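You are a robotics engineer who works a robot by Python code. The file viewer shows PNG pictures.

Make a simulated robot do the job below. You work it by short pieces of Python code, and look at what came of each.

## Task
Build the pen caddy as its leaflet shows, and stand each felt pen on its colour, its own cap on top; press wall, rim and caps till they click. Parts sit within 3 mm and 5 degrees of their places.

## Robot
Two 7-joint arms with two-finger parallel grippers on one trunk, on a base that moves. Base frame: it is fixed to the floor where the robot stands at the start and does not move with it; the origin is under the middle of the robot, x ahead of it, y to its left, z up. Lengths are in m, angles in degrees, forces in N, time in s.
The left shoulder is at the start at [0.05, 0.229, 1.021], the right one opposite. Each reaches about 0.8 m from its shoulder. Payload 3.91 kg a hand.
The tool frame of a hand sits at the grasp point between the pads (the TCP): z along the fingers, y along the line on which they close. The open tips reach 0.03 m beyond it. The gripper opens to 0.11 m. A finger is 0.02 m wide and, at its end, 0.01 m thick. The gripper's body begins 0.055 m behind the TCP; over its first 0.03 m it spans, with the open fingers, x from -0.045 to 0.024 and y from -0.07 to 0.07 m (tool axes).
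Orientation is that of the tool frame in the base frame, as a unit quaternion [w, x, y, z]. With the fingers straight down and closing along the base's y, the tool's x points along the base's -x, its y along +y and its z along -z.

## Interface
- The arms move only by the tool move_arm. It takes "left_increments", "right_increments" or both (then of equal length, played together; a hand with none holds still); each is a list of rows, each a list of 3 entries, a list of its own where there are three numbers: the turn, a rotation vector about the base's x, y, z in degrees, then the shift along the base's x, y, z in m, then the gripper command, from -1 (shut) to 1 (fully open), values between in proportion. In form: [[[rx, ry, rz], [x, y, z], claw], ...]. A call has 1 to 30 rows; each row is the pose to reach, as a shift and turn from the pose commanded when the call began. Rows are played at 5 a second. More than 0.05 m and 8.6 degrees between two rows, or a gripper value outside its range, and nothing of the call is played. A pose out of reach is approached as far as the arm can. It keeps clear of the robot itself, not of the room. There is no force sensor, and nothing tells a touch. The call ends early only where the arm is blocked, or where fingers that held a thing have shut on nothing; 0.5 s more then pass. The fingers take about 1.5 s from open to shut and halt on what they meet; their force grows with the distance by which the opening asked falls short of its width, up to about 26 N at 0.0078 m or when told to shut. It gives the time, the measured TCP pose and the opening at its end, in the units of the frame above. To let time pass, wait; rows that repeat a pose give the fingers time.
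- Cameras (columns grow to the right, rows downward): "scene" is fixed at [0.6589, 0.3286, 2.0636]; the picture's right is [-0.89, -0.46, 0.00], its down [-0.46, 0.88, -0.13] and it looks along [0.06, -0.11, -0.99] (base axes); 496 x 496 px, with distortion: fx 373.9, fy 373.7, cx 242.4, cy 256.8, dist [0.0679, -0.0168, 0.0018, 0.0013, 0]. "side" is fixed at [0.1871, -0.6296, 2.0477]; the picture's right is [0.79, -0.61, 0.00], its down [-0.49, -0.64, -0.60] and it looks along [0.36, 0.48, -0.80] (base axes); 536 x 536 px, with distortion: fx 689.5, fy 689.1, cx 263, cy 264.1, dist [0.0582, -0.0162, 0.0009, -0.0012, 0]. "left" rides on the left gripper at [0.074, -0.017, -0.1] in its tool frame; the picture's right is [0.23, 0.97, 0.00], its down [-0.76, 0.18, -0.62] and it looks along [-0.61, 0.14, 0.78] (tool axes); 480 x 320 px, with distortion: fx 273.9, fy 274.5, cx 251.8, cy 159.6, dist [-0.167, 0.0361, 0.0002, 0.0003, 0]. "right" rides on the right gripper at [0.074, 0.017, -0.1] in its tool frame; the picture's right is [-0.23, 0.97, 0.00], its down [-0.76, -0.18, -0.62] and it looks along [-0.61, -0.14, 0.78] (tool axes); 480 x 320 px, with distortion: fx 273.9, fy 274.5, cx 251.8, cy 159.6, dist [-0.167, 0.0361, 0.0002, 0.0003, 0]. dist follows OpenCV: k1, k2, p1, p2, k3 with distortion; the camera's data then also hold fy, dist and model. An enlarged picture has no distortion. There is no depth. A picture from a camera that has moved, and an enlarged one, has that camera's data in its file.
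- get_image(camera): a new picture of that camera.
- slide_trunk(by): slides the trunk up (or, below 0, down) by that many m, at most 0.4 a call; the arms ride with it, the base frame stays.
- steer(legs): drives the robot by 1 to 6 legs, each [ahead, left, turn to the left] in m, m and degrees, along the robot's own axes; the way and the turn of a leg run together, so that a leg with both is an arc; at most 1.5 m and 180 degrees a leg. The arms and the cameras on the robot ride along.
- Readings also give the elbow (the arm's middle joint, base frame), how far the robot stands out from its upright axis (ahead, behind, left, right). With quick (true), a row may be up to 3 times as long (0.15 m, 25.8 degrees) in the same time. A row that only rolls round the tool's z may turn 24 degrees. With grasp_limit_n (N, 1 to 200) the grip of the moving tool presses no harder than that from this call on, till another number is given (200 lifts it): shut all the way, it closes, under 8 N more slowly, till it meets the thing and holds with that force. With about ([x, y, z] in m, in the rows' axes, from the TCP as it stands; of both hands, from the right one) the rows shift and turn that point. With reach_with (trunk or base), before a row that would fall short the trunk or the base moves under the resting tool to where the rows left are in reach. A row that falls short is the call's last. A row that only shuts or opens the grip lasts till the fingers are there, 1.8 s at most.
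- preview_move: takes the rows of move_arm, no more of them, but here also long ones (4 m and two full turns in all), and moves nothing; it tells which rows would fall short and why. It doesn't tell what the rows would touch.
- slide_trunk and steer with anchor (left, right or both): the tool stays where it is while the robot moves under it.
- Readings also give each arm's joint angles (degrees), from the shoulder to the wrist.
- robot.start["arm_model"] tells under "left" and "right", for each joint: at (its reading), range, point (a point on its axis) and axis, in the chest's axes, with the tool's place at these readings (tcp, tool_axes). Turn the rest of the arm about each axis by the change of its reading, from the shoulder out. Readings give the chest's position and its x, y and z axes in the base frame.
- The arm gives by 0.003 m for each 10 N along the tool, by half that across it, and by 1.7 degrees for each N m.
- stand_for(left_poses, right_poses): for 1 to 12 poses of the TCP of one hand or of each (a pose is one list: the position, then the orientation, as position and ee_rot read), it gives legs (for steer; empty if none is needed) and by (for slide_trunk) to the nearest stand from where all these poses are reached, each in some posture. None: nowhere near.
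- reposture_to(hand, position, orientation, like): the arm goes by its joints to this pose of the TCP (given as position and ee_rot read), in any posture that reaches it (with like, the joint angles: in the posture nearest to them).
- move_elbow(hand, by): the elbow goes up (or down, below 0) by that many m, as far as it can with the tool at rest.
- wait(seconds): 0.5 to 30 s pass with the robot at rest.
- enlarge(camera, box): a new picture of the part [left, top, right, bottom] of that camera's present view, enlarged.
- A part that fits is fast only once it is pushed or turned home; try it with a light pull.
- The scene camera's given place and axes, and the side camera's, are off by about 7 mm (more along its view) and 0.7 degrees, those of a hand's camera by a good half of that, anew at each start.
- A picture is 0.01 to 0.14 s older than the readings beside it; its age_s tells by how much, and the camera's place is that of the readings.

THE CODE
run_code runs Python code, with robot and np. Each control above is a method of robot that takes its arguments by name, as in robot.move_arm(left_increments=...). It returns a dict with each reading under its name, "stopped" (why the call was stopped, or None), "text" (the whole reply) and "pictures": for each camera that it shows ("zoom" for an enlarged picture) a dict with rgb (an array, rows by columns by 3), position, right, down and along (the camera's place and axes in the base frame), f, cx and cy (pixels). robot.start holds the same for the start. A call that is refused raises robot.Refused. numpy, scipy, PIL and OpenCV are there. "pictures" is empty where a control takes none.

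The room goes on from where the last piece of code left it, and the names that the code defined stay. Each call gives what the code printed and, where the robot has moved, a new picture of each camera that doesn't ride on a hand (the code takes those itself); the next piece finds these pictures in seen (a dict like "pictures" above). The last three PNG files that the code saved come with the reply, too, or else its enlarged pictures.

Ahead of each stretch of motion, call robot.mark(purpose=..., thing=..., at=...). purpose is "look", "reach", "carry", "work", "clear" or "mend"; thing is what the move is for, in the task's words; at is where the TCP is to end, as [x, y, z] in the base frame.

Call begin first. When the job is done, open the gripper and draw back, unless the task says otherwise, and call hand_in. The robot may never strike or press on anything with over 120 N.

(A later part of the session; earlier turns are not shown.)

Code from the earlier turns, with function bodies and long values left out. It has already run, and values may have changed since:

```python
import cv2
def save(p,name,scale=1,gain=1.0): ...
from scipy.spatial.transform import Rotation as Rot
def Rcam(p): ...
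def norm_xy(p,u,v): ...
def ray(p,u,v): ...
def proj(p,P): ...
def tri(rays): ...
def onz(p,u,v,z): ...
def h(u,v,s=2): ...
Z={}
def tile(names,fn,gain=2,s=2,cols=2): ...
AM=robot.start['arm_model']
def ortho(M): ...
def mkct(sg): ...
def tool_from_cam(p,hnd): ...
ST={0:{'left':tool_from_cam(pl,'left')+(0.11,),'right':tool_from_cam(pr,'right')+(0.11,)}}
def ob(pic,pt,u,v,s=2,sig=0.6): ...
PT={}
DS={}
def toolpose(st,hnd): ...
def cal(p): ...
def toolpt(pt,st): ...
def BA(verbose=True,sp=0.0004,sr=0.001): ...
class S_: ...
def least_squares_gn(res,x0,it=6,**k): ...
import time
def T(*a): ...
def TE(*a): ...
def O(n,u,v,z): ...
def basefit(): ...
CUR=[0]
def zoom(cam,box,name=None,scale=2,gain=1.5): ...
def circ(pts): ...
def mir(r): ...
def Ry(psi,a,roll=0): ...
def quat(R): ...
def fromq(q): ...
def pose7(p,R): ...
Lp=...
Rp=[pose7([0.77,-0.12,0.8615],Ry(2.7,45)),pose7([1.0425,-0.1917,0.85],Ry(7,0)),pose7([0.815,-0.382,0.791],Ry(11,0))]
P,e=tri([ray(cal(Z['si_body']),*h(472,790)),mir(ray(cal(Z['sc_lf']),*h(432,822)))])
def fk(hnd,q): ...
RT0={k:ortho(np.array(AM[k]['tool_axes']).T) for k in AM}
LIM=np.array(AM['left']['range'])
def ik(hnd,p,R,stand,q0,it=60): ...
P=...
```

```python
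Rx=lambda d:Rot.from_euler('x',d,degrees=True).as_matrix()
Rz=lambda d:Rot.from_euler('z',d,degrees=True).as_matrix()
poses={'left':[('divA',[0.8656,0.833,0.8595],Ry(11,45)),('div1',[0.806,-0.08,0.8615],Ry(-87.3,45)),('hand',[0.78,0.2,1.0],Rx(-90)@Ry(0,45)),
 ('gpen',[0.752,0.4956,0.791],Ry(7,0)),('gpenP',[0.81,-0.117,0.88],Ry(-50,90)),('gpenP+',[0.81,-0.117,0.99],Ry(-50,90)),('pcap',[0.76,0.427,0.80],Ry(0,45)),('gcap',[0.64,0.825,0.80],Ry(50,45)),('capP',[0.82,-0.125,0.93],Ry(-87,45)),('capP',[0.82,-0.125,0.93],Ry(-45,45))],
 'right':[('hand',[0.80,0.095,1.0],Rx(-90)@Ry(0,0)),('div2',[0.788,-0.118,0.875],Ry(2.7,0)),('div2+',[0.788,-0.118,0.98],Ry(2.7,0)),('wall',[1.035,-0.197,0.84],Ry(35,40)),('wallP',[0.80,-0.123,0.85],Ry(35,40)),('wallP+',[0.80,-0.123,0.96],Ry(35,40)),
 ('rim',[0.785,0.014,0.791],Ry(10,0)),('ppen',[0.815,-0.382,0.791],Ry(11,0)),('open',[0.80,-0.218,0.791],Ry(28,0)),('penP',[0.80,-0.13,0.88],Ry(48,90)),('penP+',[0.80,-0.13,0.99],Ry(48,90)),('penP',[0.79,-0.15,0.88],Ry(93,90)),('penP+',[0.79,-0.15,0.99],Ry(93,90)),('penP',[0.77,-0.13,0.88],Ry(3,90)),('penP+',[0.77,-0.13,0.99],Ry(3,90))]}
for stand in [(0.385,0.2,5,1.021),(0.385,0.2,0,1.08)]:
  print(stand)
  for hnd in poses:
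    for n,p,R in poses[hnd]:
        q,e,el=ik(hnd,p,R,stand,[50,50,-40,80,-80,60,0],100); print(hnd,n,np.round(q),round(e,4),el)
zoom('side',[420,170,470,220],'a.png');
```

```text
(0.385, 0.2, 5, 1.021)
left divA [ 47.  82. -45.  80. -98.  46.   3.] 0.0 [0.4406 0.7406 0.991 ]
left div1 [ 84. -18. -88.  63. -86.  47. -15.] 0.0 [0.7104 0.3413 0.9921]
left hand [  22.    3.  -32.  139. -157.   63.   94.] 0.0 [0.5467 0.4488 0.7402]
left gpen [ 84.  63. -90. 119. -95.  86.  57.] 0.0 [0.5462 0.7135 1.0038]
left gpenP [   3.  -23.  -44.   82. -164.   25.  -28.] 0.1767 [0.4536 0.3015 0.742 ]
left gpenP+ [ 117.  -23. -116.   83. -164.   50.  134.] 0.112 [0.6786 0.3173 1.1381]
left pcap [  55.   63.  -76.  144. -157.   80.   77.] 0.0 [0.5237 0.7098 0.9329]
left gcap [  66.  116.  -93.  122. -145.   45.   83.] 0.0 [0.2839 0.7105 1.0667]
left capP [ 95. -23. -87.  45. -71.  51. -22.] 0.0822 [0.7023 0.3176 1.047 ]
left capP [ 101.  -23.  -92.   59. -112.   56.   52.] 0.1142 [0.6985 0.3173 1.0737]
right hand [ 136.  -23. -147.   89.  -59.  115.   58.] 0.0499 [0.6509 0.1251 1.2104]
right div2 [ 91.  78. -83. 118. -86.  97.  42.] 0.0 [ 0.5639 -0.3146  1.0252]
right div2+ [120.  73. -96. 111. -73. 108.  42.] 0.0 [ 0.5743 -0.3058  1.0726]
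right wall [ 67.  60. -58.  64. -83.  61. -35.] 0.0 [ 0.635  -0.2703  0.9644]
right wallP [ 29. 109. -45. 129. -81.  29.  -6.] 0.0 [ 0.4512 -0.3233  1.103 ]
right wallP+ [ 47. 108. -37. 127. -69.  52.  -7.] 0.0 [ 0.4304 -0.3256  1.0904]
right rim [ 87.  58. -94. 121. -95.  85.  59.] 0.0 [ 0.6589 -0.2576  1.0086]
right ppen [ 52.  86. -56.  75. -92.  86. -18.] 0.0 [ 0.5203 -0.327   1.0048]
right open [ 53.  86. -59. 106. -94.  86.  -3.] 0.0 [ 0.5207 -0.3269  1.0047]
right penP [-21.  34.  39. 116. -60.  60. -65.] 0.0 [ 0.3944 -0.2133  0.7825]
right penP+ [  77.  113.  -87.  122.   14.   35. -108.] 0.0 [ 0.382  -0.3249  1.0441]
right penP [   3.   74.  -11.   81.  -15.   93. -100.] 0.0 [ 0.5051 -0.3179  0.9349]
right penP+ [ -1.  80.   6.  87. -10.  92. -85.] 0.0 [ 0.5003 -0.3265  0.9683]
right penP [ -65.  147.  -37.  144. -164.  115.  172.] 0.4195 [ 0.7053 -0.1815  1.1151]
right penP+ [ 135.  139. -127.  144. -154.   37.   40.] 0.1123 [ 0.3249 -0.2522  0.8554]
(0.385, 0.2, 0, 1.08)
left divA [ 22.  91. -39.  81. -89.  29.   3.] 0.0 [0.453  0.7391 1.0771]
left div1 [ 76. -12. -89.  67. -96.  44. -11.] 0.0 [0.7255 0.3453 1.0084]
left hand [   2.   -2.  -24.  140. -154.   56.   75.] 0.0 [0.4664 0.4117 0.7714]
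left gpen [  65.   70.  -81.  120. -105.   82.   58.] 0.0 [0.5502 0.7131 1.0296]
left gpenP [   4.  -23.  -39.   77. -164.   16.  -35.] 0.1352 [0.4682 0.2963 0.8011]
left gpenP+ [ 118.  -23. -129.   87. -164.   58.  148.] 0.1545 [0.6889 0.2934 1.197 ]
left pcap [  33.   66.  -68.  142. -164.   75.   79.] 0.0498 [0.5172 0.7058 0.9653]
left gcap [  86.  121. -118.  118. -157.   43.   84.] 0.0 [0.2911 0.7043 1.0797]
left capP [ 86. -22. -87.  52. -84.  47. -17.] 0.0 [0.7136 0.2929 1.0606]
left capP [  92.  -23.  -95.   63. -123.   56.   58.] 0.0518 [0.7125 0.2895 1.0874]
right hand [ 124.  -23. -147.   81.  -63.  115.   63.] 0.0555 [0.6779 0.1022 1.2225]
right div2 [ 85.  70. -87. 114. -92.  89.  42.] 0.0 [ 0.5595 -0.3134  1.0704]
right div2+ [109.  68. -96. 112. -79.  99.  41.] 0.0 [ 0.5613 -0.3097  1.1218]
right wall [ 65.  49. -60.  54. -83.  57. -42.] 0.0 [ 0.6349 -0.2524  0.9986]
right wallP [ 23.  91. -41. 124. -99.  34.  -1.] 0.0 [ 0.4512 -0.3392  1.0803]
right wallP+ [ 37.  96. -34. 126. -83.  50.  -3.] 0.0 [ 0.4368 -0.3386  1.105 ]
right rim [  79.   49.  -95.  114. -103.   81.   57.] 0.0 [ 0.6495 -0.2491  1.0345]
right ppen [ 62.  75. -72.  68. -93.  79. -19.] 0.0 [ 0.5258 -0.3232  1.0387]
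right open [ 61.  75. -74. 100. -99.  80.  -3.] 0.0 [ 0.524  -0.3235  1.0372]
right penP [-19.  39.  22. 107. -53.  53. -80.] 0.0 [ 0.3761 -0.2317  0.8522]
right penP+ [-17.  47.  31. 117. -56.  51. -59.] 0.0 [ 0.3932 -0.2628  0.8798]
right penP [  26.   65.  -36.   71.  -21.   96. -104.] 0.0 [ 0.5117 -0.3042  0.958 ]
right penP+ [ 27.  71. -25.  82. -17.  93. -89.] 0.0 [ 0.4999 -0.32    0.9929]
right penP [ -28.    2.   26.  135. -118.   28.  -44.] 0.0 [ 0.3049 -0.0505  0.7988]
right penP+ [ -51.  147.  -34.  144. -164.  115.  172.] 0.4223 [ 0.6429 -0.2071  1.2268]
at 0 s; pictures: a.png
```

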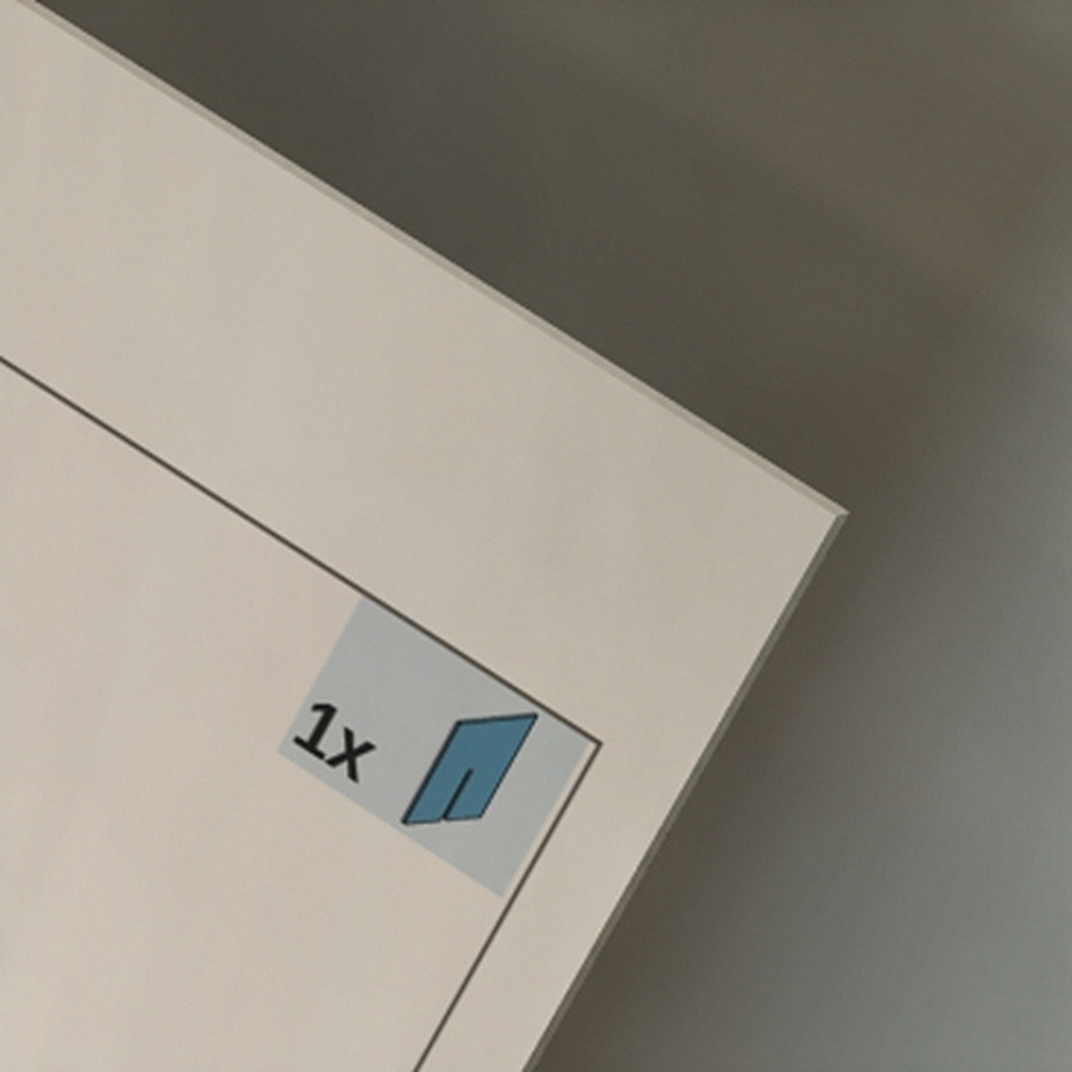

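```python
poses['left'][2]=('hand',[0.80,0.08,1.0],Rz(-10)@Rx(-90)@Ry(0,45))
poses['right'][0]=('hand',[0.80,-0.03,1.0],Rz(-10)@Rx(-90)@Ry(0,0))
poses['left']+= [('gpenP',[0.825,-0.11,0.88],Ry(-87,90)),('gpenP+',[0.825,-0.11,0.98],Ry(-87,90)),('capV',[0.825,-0.134,0.93],Ry(-42,0)),('capV+',[0.825,-0.134,0.97],Ry(-42,0)),('gcapV',[0.647,0.834,0.81],Ry(60,0))]
for stand in [(0.39,0.11,-12,1.021),(0.39,0.12,-18,1.06)]:
  print(stand)
  for hnd in poses:
    for n,p,R in poses[hnd]:
        q,e,el=ik(hnd,p,R,stand,[50,50,-40,80,-80,60,0],100); print(hnd,n,np.round(q),round(e,4),el)
```

```text
(0.39, 0.11, -12, 1.021)
left divA [ 43. 107. -72.  62. -35.  34. -43.] 0.0 [0.5065 0.6286 1.0765]
left div1 [  78.   21.  -81.  102. -104.   52.    6.] 0.0 [0.7901 0.3527 0.9618]
left hand [  18.   11.  -16.  144. -147.   65.   92.] 0.0057 [0.6063 0.3511 0.7357]
left gpen [ 25. 113. -48. 125. -84.  62.  38.] 0.0 [0.5153 0.616  1.1219]
left gpenP [  -4.  -23.  -30.  110. -164.   35.  -34.] 0.0377 [0.4582 0.1963 0.739 ]
left gpenP+ [ 122.    1. -123.  117. -164.   68.  134.] 0.0941 [0.7507 0.2604 1.1718]
left pcap [  85.  119. -114.  144. -158.   49.   69.] 0.0661 [0.4144 0.6258 1.0245]
left gcap [  0. 128. -93. 102. -56. -27.  33.] 0.0 [0.5383 0.5749 1.1962]
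left capP [ 89.  12. -81.  91. -94.  54.   5.] 0.0 [0.7967 0.3059 1.019 ]
left capP [ 105.    4.  -96.   98. -119.   64.   73.] 0.0 [0.7815 0.2634 1.0976]
left gpenP [ 49.  20. -65.  97. -84.  15. -42.] 0.0 [0.7309 0.3647 0.8337]
left gpenP+ [  60.   20.  -61.  103. -104.   22.  -11.] 0.0 [0.7612 0.3582 0.8801]
left capV [106. -18. -96.  46. -71.  93.  34.] 0.0 [0.7329 0.1514 1.0997]
left capV+ [111. -20. -96.  41. -67.  96.  31.] 0.0 [0.7207 0.1451 1.1201]
left gcapV [ 23. 118. -82.  65. -35.  60.   6.] 0.0 [0.5001 0.611  1.1381]
right hand [ 129.  -23. -147.   70.  -65.  115.   50.] 0.1021 [ 0.6429 -0.0438  1.1844]
right div2 [ 105.   38. -100.  106.  -79.   86.   51.] 0.0 [ 0.5967 -0.3494  1.0817]
right div2+ [ 120.   36. -101.  100.  -65.   93.   47.] 0.0 [ 0.5811 -0.3351  1.1477]
right wall [ 79.  28. -73.  53. -87.  57. -28.] 0.0 [ 0.6373 -0.3076  0.9717]
right wallP [  64.   59.  -66.  125. -111.   60.   17.] 0.0 [ 0.4952 -0.409   0.9526]
right wallP+ [ 87.  59. -69. 123. -94.  68.  19.] 0.0 [ 0.5118 -0.4107  1.0179]
right rim [  94.   17. -101.  101.  -89.   79.   61.] 0.0 [ 0.6709 -0.2588  1.0356]
right ppen [ 86.  58. -91.  79. -91.  85.  -2.] 0.0 [ 0.5166 -0.4083  1.0072]
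right open [ 89.  50. -95. 100. -92.  84.  11.] 0.0 [ 0.5545 -0.3886  1.014 ]
right penP [  9.  50. -18. 118. -62.  30. -62.] 0.0 [ 0.3925 -0.3635  0.8228]
right penP+ [ 27.  61. -22. 125. -68.  26. -36.] 0.0 [ 0.4226 -0.4038  0.8889]
right penP [ 44.  48. -45.  83. -30.  83. -87.] 0.0 [ 0.5014 -0.3752  0.8745]
right penP+ [ 53.  50. -40.  89. -27.  81. -72.] 0.0 [ 0.5144 -0.3861  0.9078]
right penP [ -16.  -13.   -1.  142. -155.   42.  -32.] 0.0 [ 0.341  -0.0437  0.7253]
right penP+ [   7.   -1.   -7.  144. -164.   69.   -2.] 0.0807 [ 0.4498 -0.1313  0.716 ]
(0.39, 0.12, -18, 1.06)
left divA [ 55. 112. -94.  64. -21.  29. -55.] 0.0 [0.5241 0.628  1.1133]
left div1 [  71.   27.  -80.  106. -112.   51.    9.] 0.0 [0.8042 0.3537 0.9705]
left hand [   3.    6.  -10.  144. -148.   60.   80.] 0.0297 [0.5528 0.3388 0.753 ]
left gpen [ 24. 117. -61. 127. -88.  48.  41.] 0.0 [0.5546 0.6054 1.1794]
left gpenP [  -7.  -23.  -25.  109. -164.   28.  -39.] 0.022 [0.4543 0.2043 0.7778]
left gpenP+ [  70.   18.  -85.  122. -164.   69.   81.] 0.1807 [0.8001 0.308  0.9542]
left pcap [ 103.  135. -137.  144. -164.   49.   56.] 0.0508 [0.3862 0.601  0.9969]
left gcap [-13. 119. -99. 100. -54. -43.  42.] 0.0 [0.6211 0.5805 1.191 ]
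left capP [  83.   19.  -81.   96. -102.   53.   10.] 0.0 [0.8171 0.3077 1.029 ]
left capP [ 100.    9.  -99.  102. -126.   66.   79.] 0.0 [0.8072 0.2553 1.1118]
left gpenP [ 42.  25. -62.  98. -80.  12. -51.] 0.0 [0.7354 0.3684 0.853 ]
left gpenP+ [  48.   23.  -53.  106. -110.   24.  -14.] 0.0 [0.7544 0.3541 0.873 ]
left capV [102. -10. -98.  55. -74.  89.  40.] 0.0 [0.7666 0.1609 1.1211]
left capV+ [107. -11. -98.  53. -70.  91.  39.] 0.0 [0.7582 0.1587 1.1455]
left gcapV [  25.  117. -100.   66.  -21.   52.   -3.] 0.0 [0.5428 0.6102 1.1716]
right hand [ 121.  -23. -146.   65.  -71.  115.   52.] 0.1248 [ 0.6454 -0.0655  1.1887]
right div2 [  99.   31. -100.  100.  -84.   83.   47.] 0.0 [ 0.5817 -0.3343  1.0979]
right div2+ [ 114.   30. -101.   97.  -70.   89.   44.] 0.0 [ 0.5682 -0.3232  1.1688]
right wall [ 78.  14. -72.  35. -84.  56. -41.] 0.0 [ 0.6347 -0.2586  1.0001]
right wallP [  62.   51.  -70.  118. -113.   57.   12.] 0.0 [ 0.4743 -0.3901  0.9691]
right wallP+ [ 82.  52. -71. 119. -98.  64.  14.] 0.0 [ 0.4903 -0.3972  1.0362]
right rim [  88.   11. -101.   94.  -93.   78.   56.] 0.0 [ 0.6471 -0.2459  1.0431]
right ppen [ 82.  46. -92.  68. -92.  81.  -7.] 0.0 [ 0.5179 -0.3827  1.0279]
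right open [ 84.  41. -96.  92. -95.  80.   6.] 0.0 [ 0.5439 -0.367   1.0324]
right penP [ 14.  40. -24. 109. -63.  37. -70.] 0.0 [ 0.3807 -0.3223  0.8306]
right penP+ [ 29.  49. -27. 117. -68.  32. -46.] 0.0 [ 0.4075 -0.3678  0.8867]
right penP [ 51.  39. -56.  71. -29.  88. -94.] 0.0 [ 0.501  -0.3504  0.9109]
right penP+ [ 58.  43. -51.  80. -27.  84. -79.] 0.0 [ 0.504  -0.3667  0.9441]
right penP [ -16.  -10.   -5.  133. -147.   36.  -39.] 0.0 [ 0.3223 -0.0412  0.7611]
right penP+ [   1.   -9.   -8.  144. -164.   59.  -17.] 0.0062 [ 0.4055 -0.0742  0.7543]
at 0 s; pictures: none, as the robot has not moved
```

```python
RyA=lambda d:Rot.from_euler('y',d,degrees=True).as_matrix()
stand=(0.39,0.11,-12,1.021)
def margin(q):
    m=np.minimum(q-LIM[:,0],LIM[:,1]-q); m[3]=min(m[3],q[3]-25); return m.min()
out=[]; t=time.time()
for xx in (0.42,0.5):
 for yy in (0.0,0.08):
  for zz in (0.95,1.05):
   for yaw in (0,20):
    for pit in (0,30,60):
     for roll in (-90,-120):
      for aR in (0,45):
        c=np.array([0.39,0.11,0])+Rz(-12)@[xx,yy,zz]
        Rd=Rz(-12+yaw-(20 if aR==0 else 0))@RyA(pit)@Rx(roll)   # divider frame: u,n,w
        pL=c+Rd@[-0.038,0,0.047]; RL=Rd@Ry(0,45)
        pR=c+Rd@([-0.02,0,-0.055] if aR==0 else [-0.038,0,-0.047]); RR=Rd@Rx(180)@Ry(0,aR)
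        qL,eL,elL=ik('left',pL,RL,stand,[50,50,-40,80,-80,40,40],50); qR,eR,elR=ik('right',pR,RR,stand,[50,50,-40,80,-80,40,40],50)
        out.append((min(margin(qL),margin(qR))-1000*(eL+eR),(xx,yy,zz,yaw,pit,roll,aR),np.round(qL),np.round(qR)))
print(time.time()-t)
out.sort(key=lambda o:-o[0])
for o in out[:12]: print(o)
print()
for o in [o for o in out if o[1][-1]==45][:6]: print(o)
```

```text
3.596599578857422
(np.float64(38.16030275156336), (0.5, 0.08, 1.05, 20, 60, -90, 0), array([ 93.,  52., -60., 104., -73.,  69., 134.]), array([ 68.,  29., -50.,  94., -52.,  46., 102.]))
(np.float64(33.45897285669022), (0.5, 0.08, 0.95, 0, 0, -120, 0), array([ 14.,  36., -17., 110., -40.,  32.,  25.]), array([  75.,   31.,  -62.,  111., -101.,   53.,   96.]))
(np.float64(31.828285814070906), (0.5, 0.08, 0.95, 20, 60, -90, 0), array([ 75.,  55., -56., 112., -82.,  61., 131.]), array([ 55.,  29., -49.,  93., -53.,  46.,  89.]))
(np.float64(30.967577368094545), (0.5, 0.08, 0.95, 0, 60, -90, 0), array([ 78.,  49., -59.,  95., -63.,  71., 101.]), array([  47.,   32.,  -48.,  113., -100.,   27.,  132.]))
(np.float64(30.74229276227627), (0.5, 0.08, 1.05, 0, 60, -120, 0), array([ 83.,  58., -55., 111., -72.,  55., 141.]), array([ 82.,  25., -56.,  82., -51.,  61., 108.]))
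(np.float64(29.81376964194941), (0.5, 0.08, 0.95, 0, 30, -90, 0), array([ 56.,  58., -44., 111., -69.,  48.,  80.]), array([  48.,   33.,  -51.,  114., -101.,   24.,  104.]))
(np.float64(29.72350588092476), (0.5, 0.08, 0.95, 0, 0, -90, 0), array([ 31.,  54., -29., 114., -58.,  32.,  36.]), array([  48.,   34.,  -54.,  114., -101.,   21.,   74.]))
(np.float64(29.577208824841197), (0.5, 0.0, 0.95, 0, 0, -120, 0), array([ 18.,  28., -27., 111., -53.,  23.,  30.]), array([ 70.,  44., -56., 114., -90.,  54.,  84.]))
(np.float64(29.109680548684832), (0.5, 0.08, 1.05, 0, 30, -90, 0), array([ 72.,  55., -44., 107., -67.,  57.,  90.]), array([  60.,   30.,  -46.,  115., -105.,   34.,  120.]))
(np.float64(28.811403370916747), (0.5, 0.0, 0.95, 0, 60, -90, 0), array([ 80.,  39., -62.,  96., -70.,  66., 110.]), array([ 51.,  50., -53., 115., -64.,  21., 106.]))
(np.float64(28.575463181801524), (0.5, 0.0, 1.05, 0, 60, -90, 0), array([ 95.,  36., -64.,  88., -62.,  73., 114.]), array([ 71.,  52., -58., 115., -67.,  22., 125.]))
(np.float64(28.37322598179495), (0.5, 0.08, 1.05, 0, 0, -90, 0), array([ 48.,  56., -31., 115., -63.,  34.,  56.]), array([  61.,   33.,  -50.,  116., -105.,   30.,   91.]))

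(np.float64(28.085783134031107), (0.5, 0.0, 0.95, 0, 60, -90, 45), array([ 75.,  41., -56., 112., -95.,  64., 144.]), array([ 75.,  41., -56., 112., -95.,  64., 144.]))
(np.float64(27.049404502315063), (0.5, 0.0, 1.05, 0, 60, -90, 45), array([ 94.,  40., -61., 104., -82.,  67., 145.]), array([ 94.,  40., -61., 104., -82.,  67., 145.]))
(np.float64(20.987646882764185), (0.5, 0.08, 0.95, 0, 60, -90, 45), array([ 75.,  55., -56., 112., -82.,  61., 131.]), array([  72.,   24.,  -53.,  107., -108.,   71.,  151.]))
(np.float64(20.80806067842226), (0.5, 0.0, 1.05, 0, 30, -90, 45), array([  69.,   37.,  -40.,  123., -117.,   67.,  138.]), array([  69.,   37.,  -40.,  123., -117.,   67.,  138.]))
(np.float64(20.423080481473075), (0.5, 0.08, 1.05, 0, 30, -90, 45), array([ 71.,  57., -42., 124., -99.,  55., 128.]), array([  69.,   20.,  -43.,  119., -130.,   75.,  142.]))
(np.float64(18.846967880030153), (0.5, 0.08, 1.05, 0, 60, -90, 45), array([ 93.,  52., -60., 104., -73.,  69., 134.]), array([ 93.,  26., -60.,  99., -93.,  69., 153.]))
at 0 s; pictures: none, as the robot has not moved
```

```python
from scipy.spatial.transform import Slerp
LAST={'r':robot.start}; CMD={}; GRIP={'left':1.0,'right':1.0}
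def state(r=None,show=True):
    if r is not None: LAST['r']=r
    r=LAST['r']; n=max(ST)+1; CUR[0]=n; ST[n]={}
    for hnd in('left','right'):
        p=robot.get_image(camera=hnd)['pictures'][hnd]; p['cam']=hnd; p['st']=n; Z[hnd[0]+str(n)]=p
        ST[n][hnd]=tool_from_cam(p,hnd)+(r[hnd+'_gripper_width'],)
        if show:
            R,t,w=ST[n][hnd]
            print(n,hnd,t,'read',r[hnd+'_position'],'dR',np.round(np.degrees(Rot.from_matrix(fromq(r[hnd+'_ee_rot'])@R.T).as_rotvec()),2),'w',w,'q',np.round(r[hnd+'_joint angles']),'el',r[hnd+'_elbow'])
            if hnd in CMD: print('    vs cmd mm',np.round((t-CMD[hnd][1])*1000,1),'deg',np.round(np.degrees(Rot.from_matrix(R@CMD[hnd][0].T).as_rotvec()),2))
    if show: print('stopped',r['stopped'],'robot',r['robot x, y, heading'],'chest',r['chest position'])
def sync(*hs):
    for hnd in hs or('left','right'): CMD[hnd]=(ST[CUR[0]][hnd][0].copy(),ST[CUR[0]][hnd][1].copy())
robot.mark(purpose='reach',thing='first divider',at=[0.8745,0.7853,0.8595])
r=robot.steer(legs=[[0.371,0.15,-12]])
print(r['text']); state(r); sync()
```

```text
time: 2.7
left_position: [0.7931, 0.0441, 1.0839]
left_ee_rot: [0.0, 0.104, 0.995, 0.0]
left_gripper_width: 0.1097
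left_joint angles: [116.1, 13.1, -77.8, 80.2, -66.5, 110.9, -105.7]
left_elbow: [0.7576, 0.3171, 1.1573]
right_position: [0.698, -0.2493, 1.0205]
right_ee_rot: [0.001, 0.105, 0.994, 0.0]
right_gripper_width: 0.11
right_joint angles: [-19.2, 131.2, 35.2, 108.4, -50.5, 86.4, -143.2]
right_elbow: [0.4202, -0.3618, 1.2148]
trunk travel left (down, up): [-0.241, 0.262]
robot x, y, heading: [0.3819, 0.1149, -12.0]
stands out: [0.461, 0.295, 0.345, 0.529]
chest position: [0.3819, 0.1111, 1.0215]
chest axes: [[0.9781, -0.208, -0.0002], [0.208, 0.9781, 0.0], [0.0002, 0.0, 1.0]]
1 left [0.7929 0.0421 1.0839] read [0.7931, 0.0441, 1.0839] dR [ 0.05 -0.07 -0.01] w 0.1097 q [ 116.   13.  -78.   80.  -66.  111. -106.] el [0.7576, 0.3171, 1.1573]
1 right [ 0.7001 -0.2493  1.019 ] read [0.698, -0.2493, 1.0205] dR [-0.   -0.18 -0.05] w 0.11 q [ -19.  131.   35.  108.  -50.   86. -143.] el [0.4202, -0.3618, 1.2148]
stopped None robot [0.3819, 0.1149, -12.0] chest [0.3819, 0.1111, 1.0215]
at 3 s; pictures: scene, side
```

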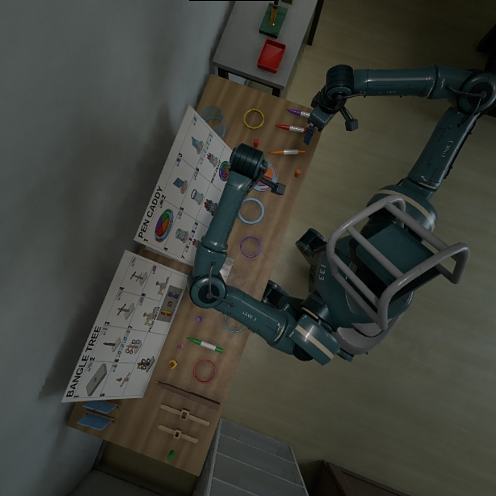

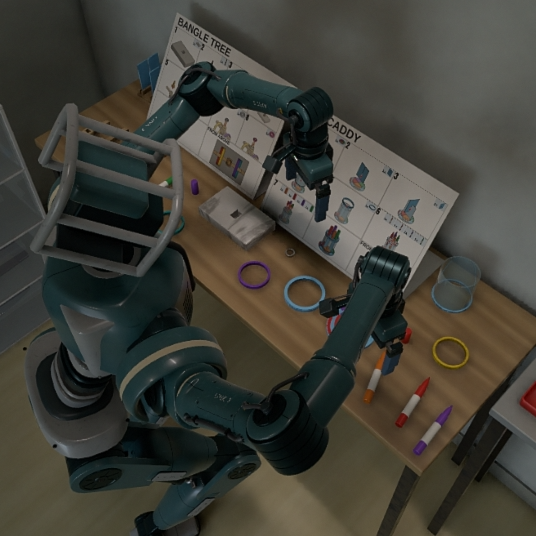

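```python
FULL={'scene':Z['sc'],'side':Z['si']}
def look(cam,P,name,fn=None,size=None,gain=1.6):
    p=FULL[cam] if cam in FULL else Z[cam[0]+str(CUR[0])]
    u,v=proj(cal(p),P)[0]; H,W=p['rgb'].shape[:2]; w=size or W/6; hh=w*H/W
    u=np.clip(u,w/2,W-w/2); v=np.clip(v,hh/2,H-hh/2)
    Z[name]=zoom(cam,[u-w/2,v-hh/2,u+w/2,v+hh/2],fn,gain=gain); return Z[name]
tile(['l1','r1'],'a.png',gain=1.3)
look('side',toolpt(('left','fs',1,-1),1),'si1_lf','b.png',gain=3)
look('scene',toolpt(('right','fs',1,1),1),'sc1_rf','c.png',gain=3)
for n,pt in [('si1_lf',('left','fs',1,-1)),('si1_lf',('left','fs',-1,-1)),('sc1_rf',('right','fs',1,1)),('sc1_rf',('right','fs',-1,1))]:
    print(n,pt,proj(cal(Z[n]),toolpt(pt,1))*2+0.5)
```

```text
si1_lf ('left', 'fs', 1, -1) [[537.9904 537.6538]]
si1_lf ('left', 'fs', -1, -1) [[602.0216 513.7879]]
sc1_rf ('right', 'fs', 1, 1) [[493.4889 495.536 ]]
sc1_rf ('right', 'fs', -1, 1) [[455.6963 466.5987]]
at 3 s; pictures: a.png, b.png, c.png
```

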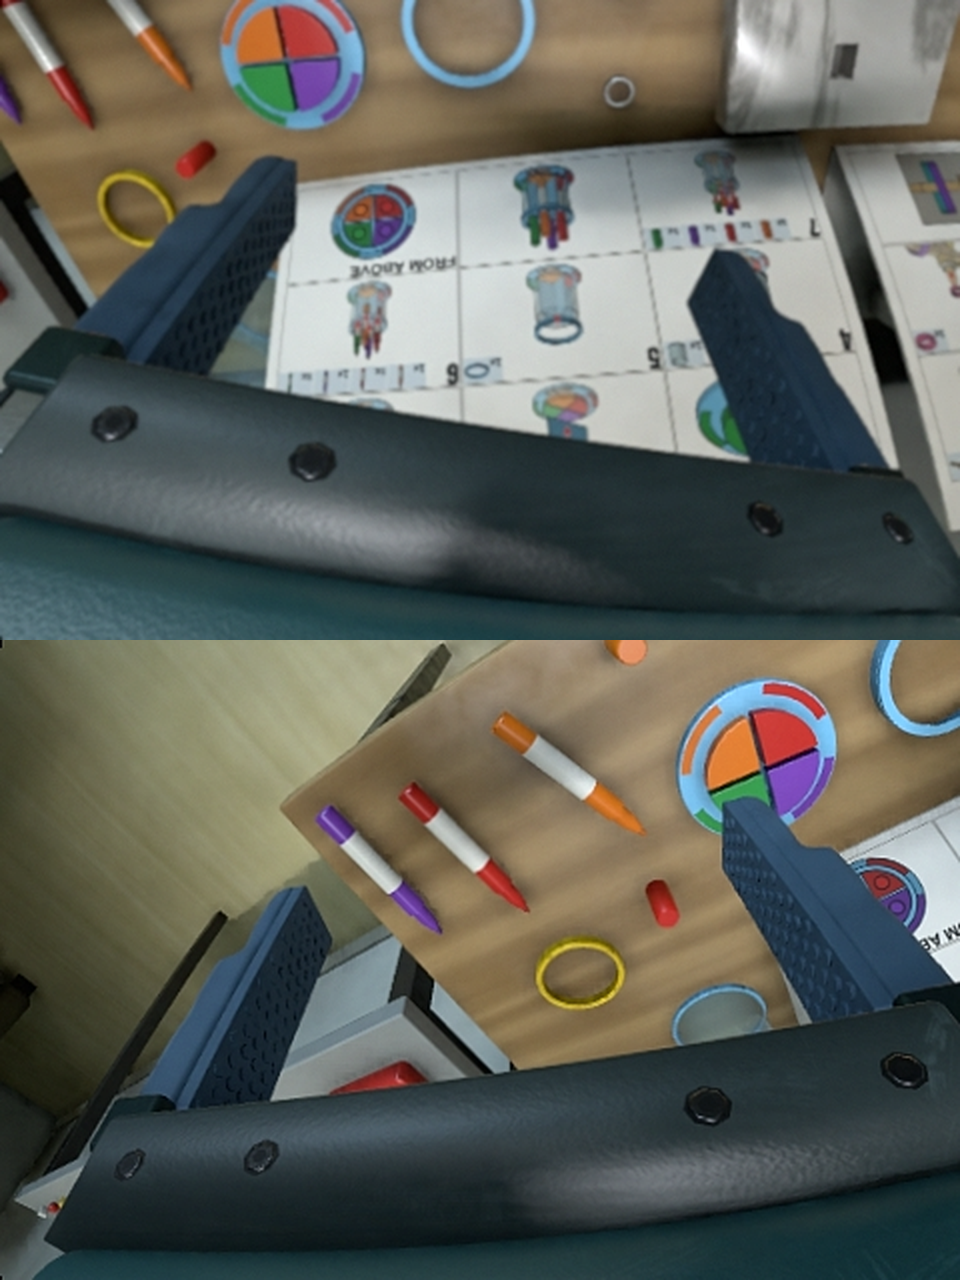

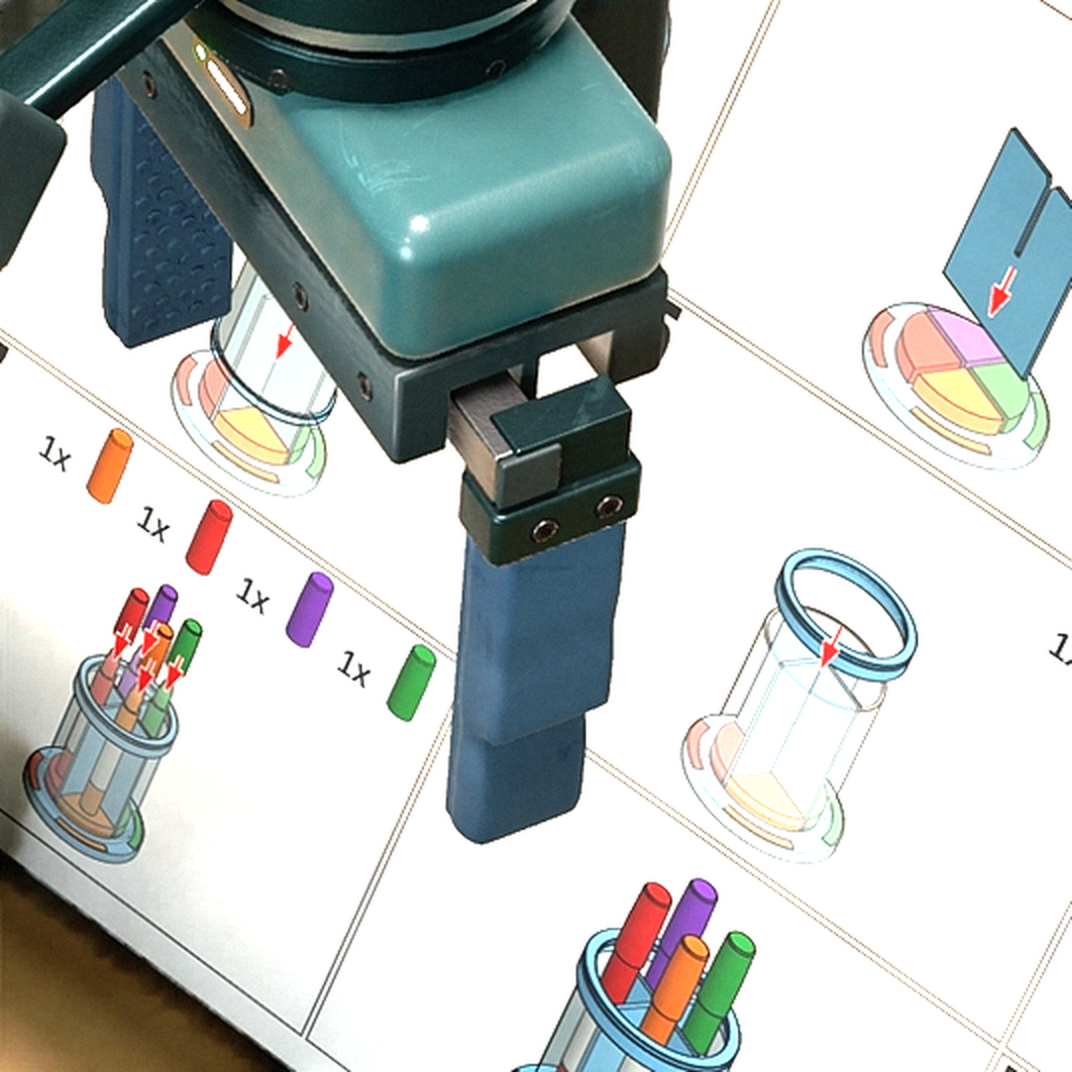

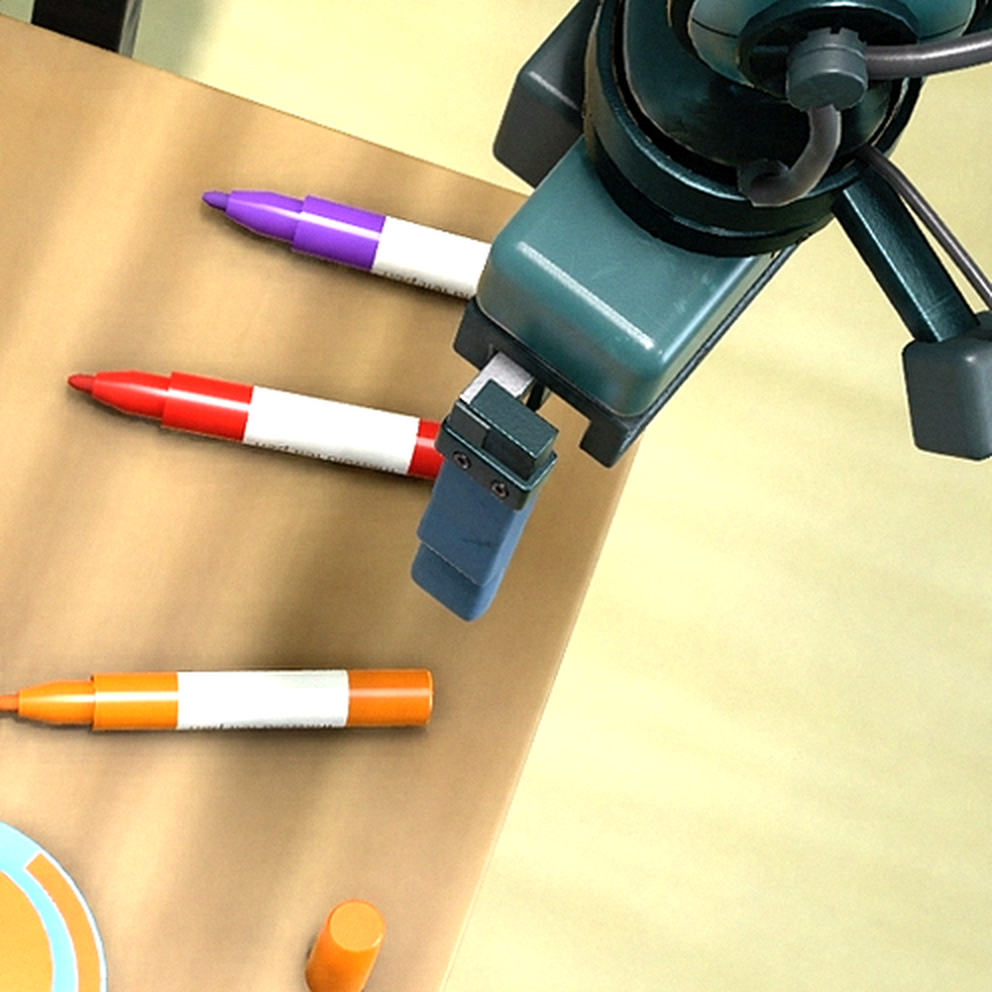

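```python
BC=np.array([0.8078,-0.1176,0.768])
look('left',BC,'l1_b',size=120); look('right',BC,'r1_b',size=130); tile(['l1_b','r1_b'],'a.png',gain=1.3)
look('right',[0.80,-0.30,0.768],'r1_p',size=210); look('left',[0.86,-0.27,0.768],'l1_p',size=120); tile(['l1_p','r1_p'],'b.png',gain=1.3)
look('side',toolpt(('right','fs',1,-1),1),'si1_rf','c.png',gain=3);
```

```text
at 3 s; pictures: a.png, b.png, c.png
```

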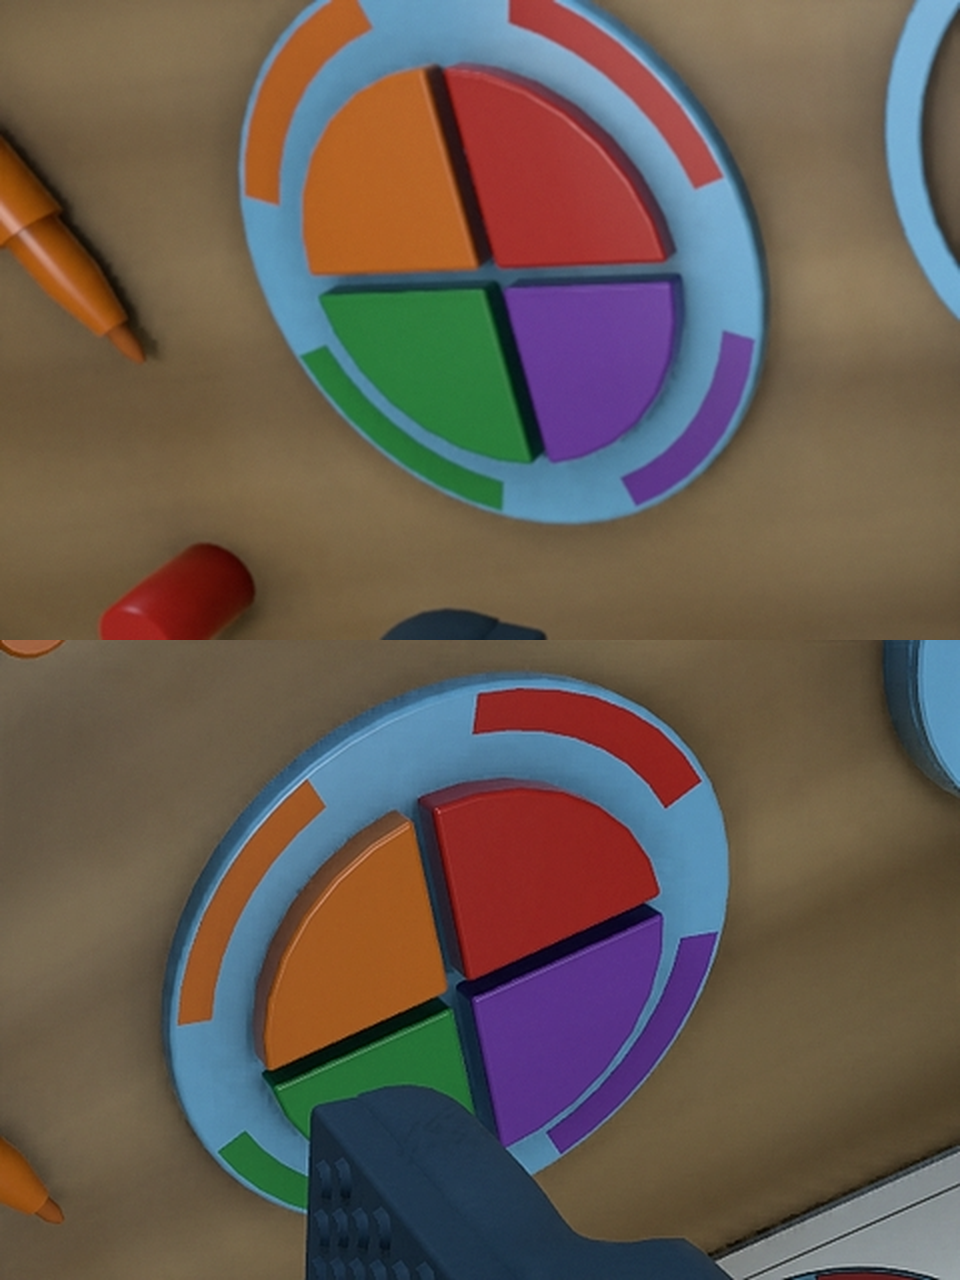

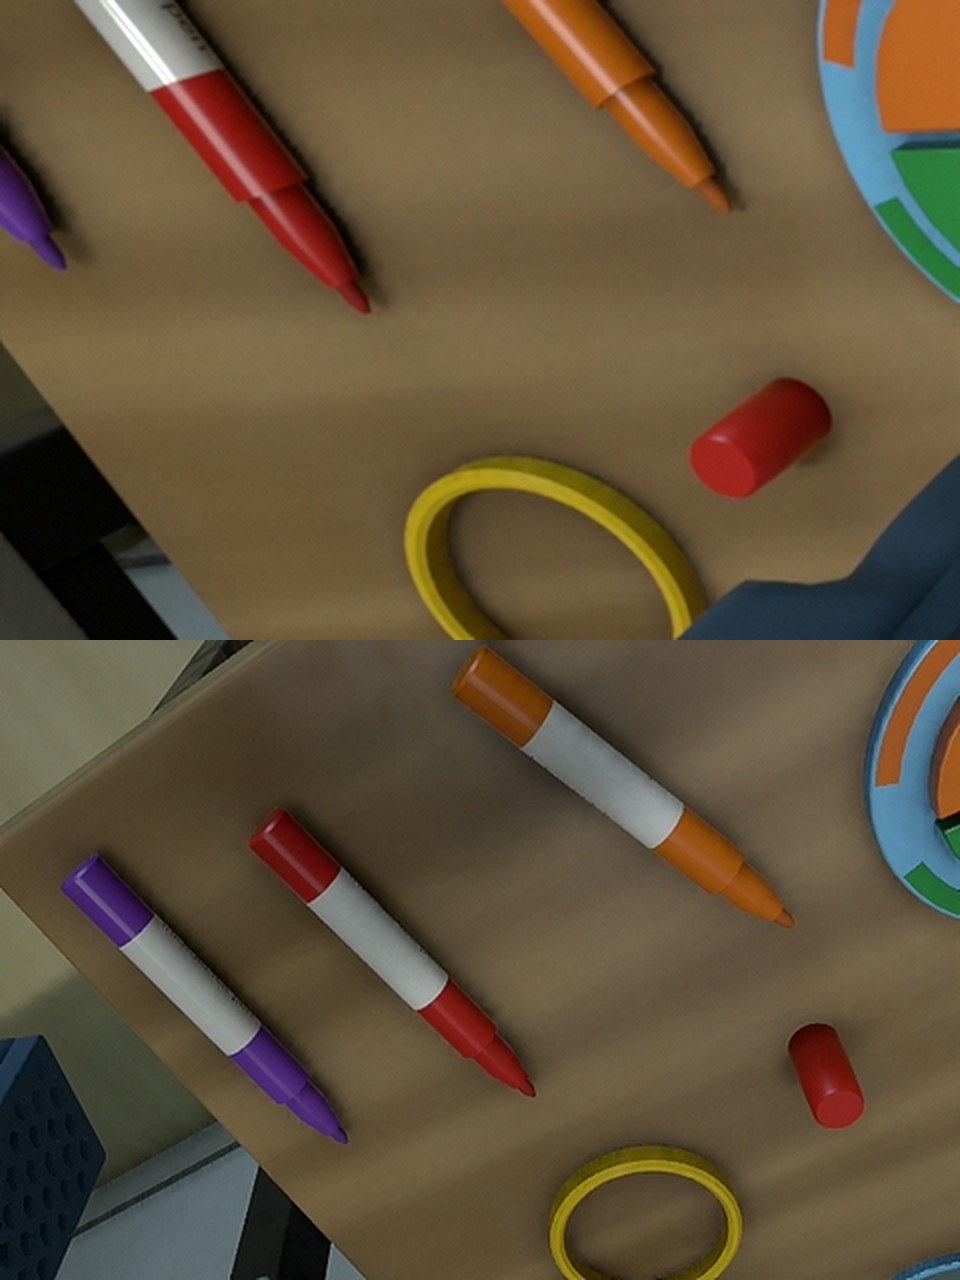

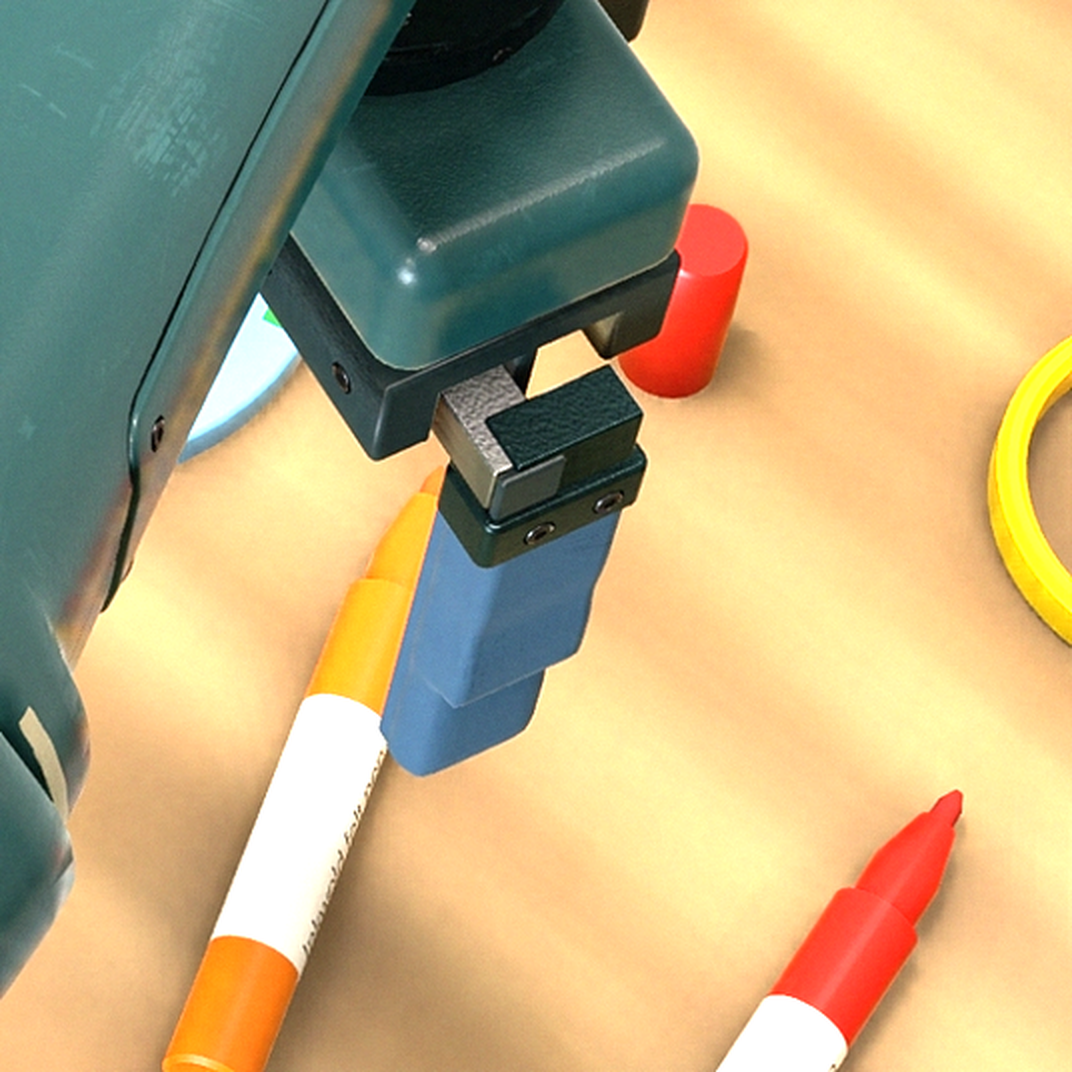

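```python
def obs(pic,d,dv=0,sig=0.7):
    for k,(u,v) in d.items(): ob(pic,k,u,v-dv,sig=sig)
obs('l1_b',{'o_o1':(246,198),'o_i1':(279,205),'o_i2':(373,27),'r_i1':(509,22),'r_o2':(723,179),'r_i2':(695,189),'p_o1':(754,339),'p_i1':(724,331),'p_o2':(635,506),'p_i2':(621,478),'g_o1':(502,510),'g_i1':(503,482),'g_o2':(300,355),'g_i2':(327,346)})
obs('r1_b',{'o_o1':(178,1025),'o_i1':(211,1021),'o_o2':(309,779),'o_i2':(327,806),'r_o1':(478,694),'r_i1':(472,734),'r_o2':(701,784),'r_i2':(668,809),'p_o1':(718,932),'p_i1':(680,938),'p_o2':(560,1154),'p_i2':(546,1133),'g_o2':(218,1151),'g_i2':(246,1131)},640)
obs('l1_p',{'pur_tip':(64,268),'red_tip':(368,312),'or_tip':(729,210),'redcap_top':(723,466)},sig=1.2)
obs('r1_p',{'pur_tip':(347,1142),'red_tip':(535,1096),'or_tip':(794,926),'redcap_top':(840,1109)},640,sig=1.2)
obs('si1_lf',{('left','fs',1,-1):(545,531),('left','fs',-1,-1):(610,506),('left','bf',1,-1):(365,385),('left','bn',1,-1):(301,296),('left','bn',1,1):(150,85)})
obs('sc1_rf',{('right','fs',1,1):(500,489),('right','fs',-1,1):(462,460)})
obs('si1_rf',{('right','fs',1,-1):(539,534),('right','fs',-1,-1):(608,502),('right','bf',1,-1):(341,377)})
obs('sc1_rf',{'pur_tip':(202,197),'red_tip':(68,380)}); obs('si1_rf',{'red_tip':(959,791)})
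SD=BA(sp=0.0008,sr=0.0015)
for s in DS: print(s,np.degrees(DS[s][:3]),DS[s][3:]*1000,SD[s][3:]*1000)
print(basefit()[:2])
for n in PT:
    if n[1]!='_': print(n,PT[n],SD[n]*1000)
```

```text
rms 0.48770283239682233
scene [ 0.0522  0.2374 -0.0224] [-0.7525 -6.4936 19.6854]
side [-0.091  -0.2322  0.5173] [-3.988  -0.3954 -4.2059]
left [ 0.18   -0.5662  0.122 ] [0.2196 0.5709 5.2573]
right [-0.3212 -0.2358 -0.5332] [-1.1148 -0.4052  4.3516]
{'fs': array([ 0.0055,  0.0161, -0.0481]), 'bf': array([ 0.0236,  0.046 , -0.0643]), 'bn': array([ 0.0234,  0.0253, -0.0642]), 'tip': array([0.0097, 0.0009, 0.0299])}
(0, 'left') [-0.009   0.0678  0.0311] [-0.1331  0.0435 -0.633 ] [0.5074 0.5083 0.5281]
(0, 'right') [-0.0247 -0.0022  0.0139] [ 0.197   0.0849 -0.3498] [0.545  0.5422 0.542 ]
(1, 'left') [0.032  0.0143 0.0304] [ 0.6558  0.3582 -0.0045] [0.6032 0.5538 0.594 ]
(1, 'right') [-0.0342 -0.0486 -0.0191] [-0.7437 -0.4139  1.2585] [0.5097 0.4907 0.5272]
(array([ 0.807 , -0.117 ,  0.7675]), np.float64(2.753158232833627))
divA_backtop [0.9375 0.8468 0.859 ] [1.6105 2.2566 1.7948]
divA_fronttop [0.8635 0.8323 0.859 ] [1.4842 2.2125 1.7895]
divB_fronttop [0.8727 0.7848 0.859 ] [1.4525 2.0949 1.7859]
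gold_tip [0.7983 0.6679 0.7721] [1.4226 2.0658 2.249 ]
gr_tip [0.7778 0.4988 0.7675] [1.1817 1.4905 1.2083]
grcap_top [0.6453 0.8332 0.7999] [1.3521 2.1263 1.1648]
leafB_botleft [0.8108 0.7287 0.766 ] [1.7784 2.7289 3.1839]
leafB_topleft [0.9602 0.7486 1.0231] [ 3.6589  5.0521 10.7537]
leafP_botright [ 0.9112 -0.1387  0.7641] [2.2725 1.5632 3.8515]
leafP_topleft [1.0085 0.3003 1.0216] [5.8063 6.1472 7.4826]
leafP_topright [ 1.0612 -0.1187  1.0239] [2.5423 1.7149 3.4269]
or_tip [ 0.8271 -0.203   0.7675] [0.8168 0.6041 1.1913]
orcap_top [ 0.6995 -0.1785  0.7999] [0.6618 0.5419 1.143 ]
pur_tip [ 0.8432 -0.375   0.7675] [0.8896 0.7827 1.2014]
purcap_top [0.7678 0.4268 0.7999] [1.098  1.3312 1.1625]
rack_c [0.8489 0.8381 0.7663] [1.5345 2.3285 2.077 ]
red_tip [ 0.8528 -0.3041  0.7675] [0.8685 0.6792 1.1942]
redcap_top [ 0.8786 -0.208   0.7999] [0.8741 0.6187 1.1442]
tab_fr [ 0.7017 -0.4315  0.7605] [1.9014 1.3832 3.9899]
at 3 s; pictures: none, as the robot has not moved
```

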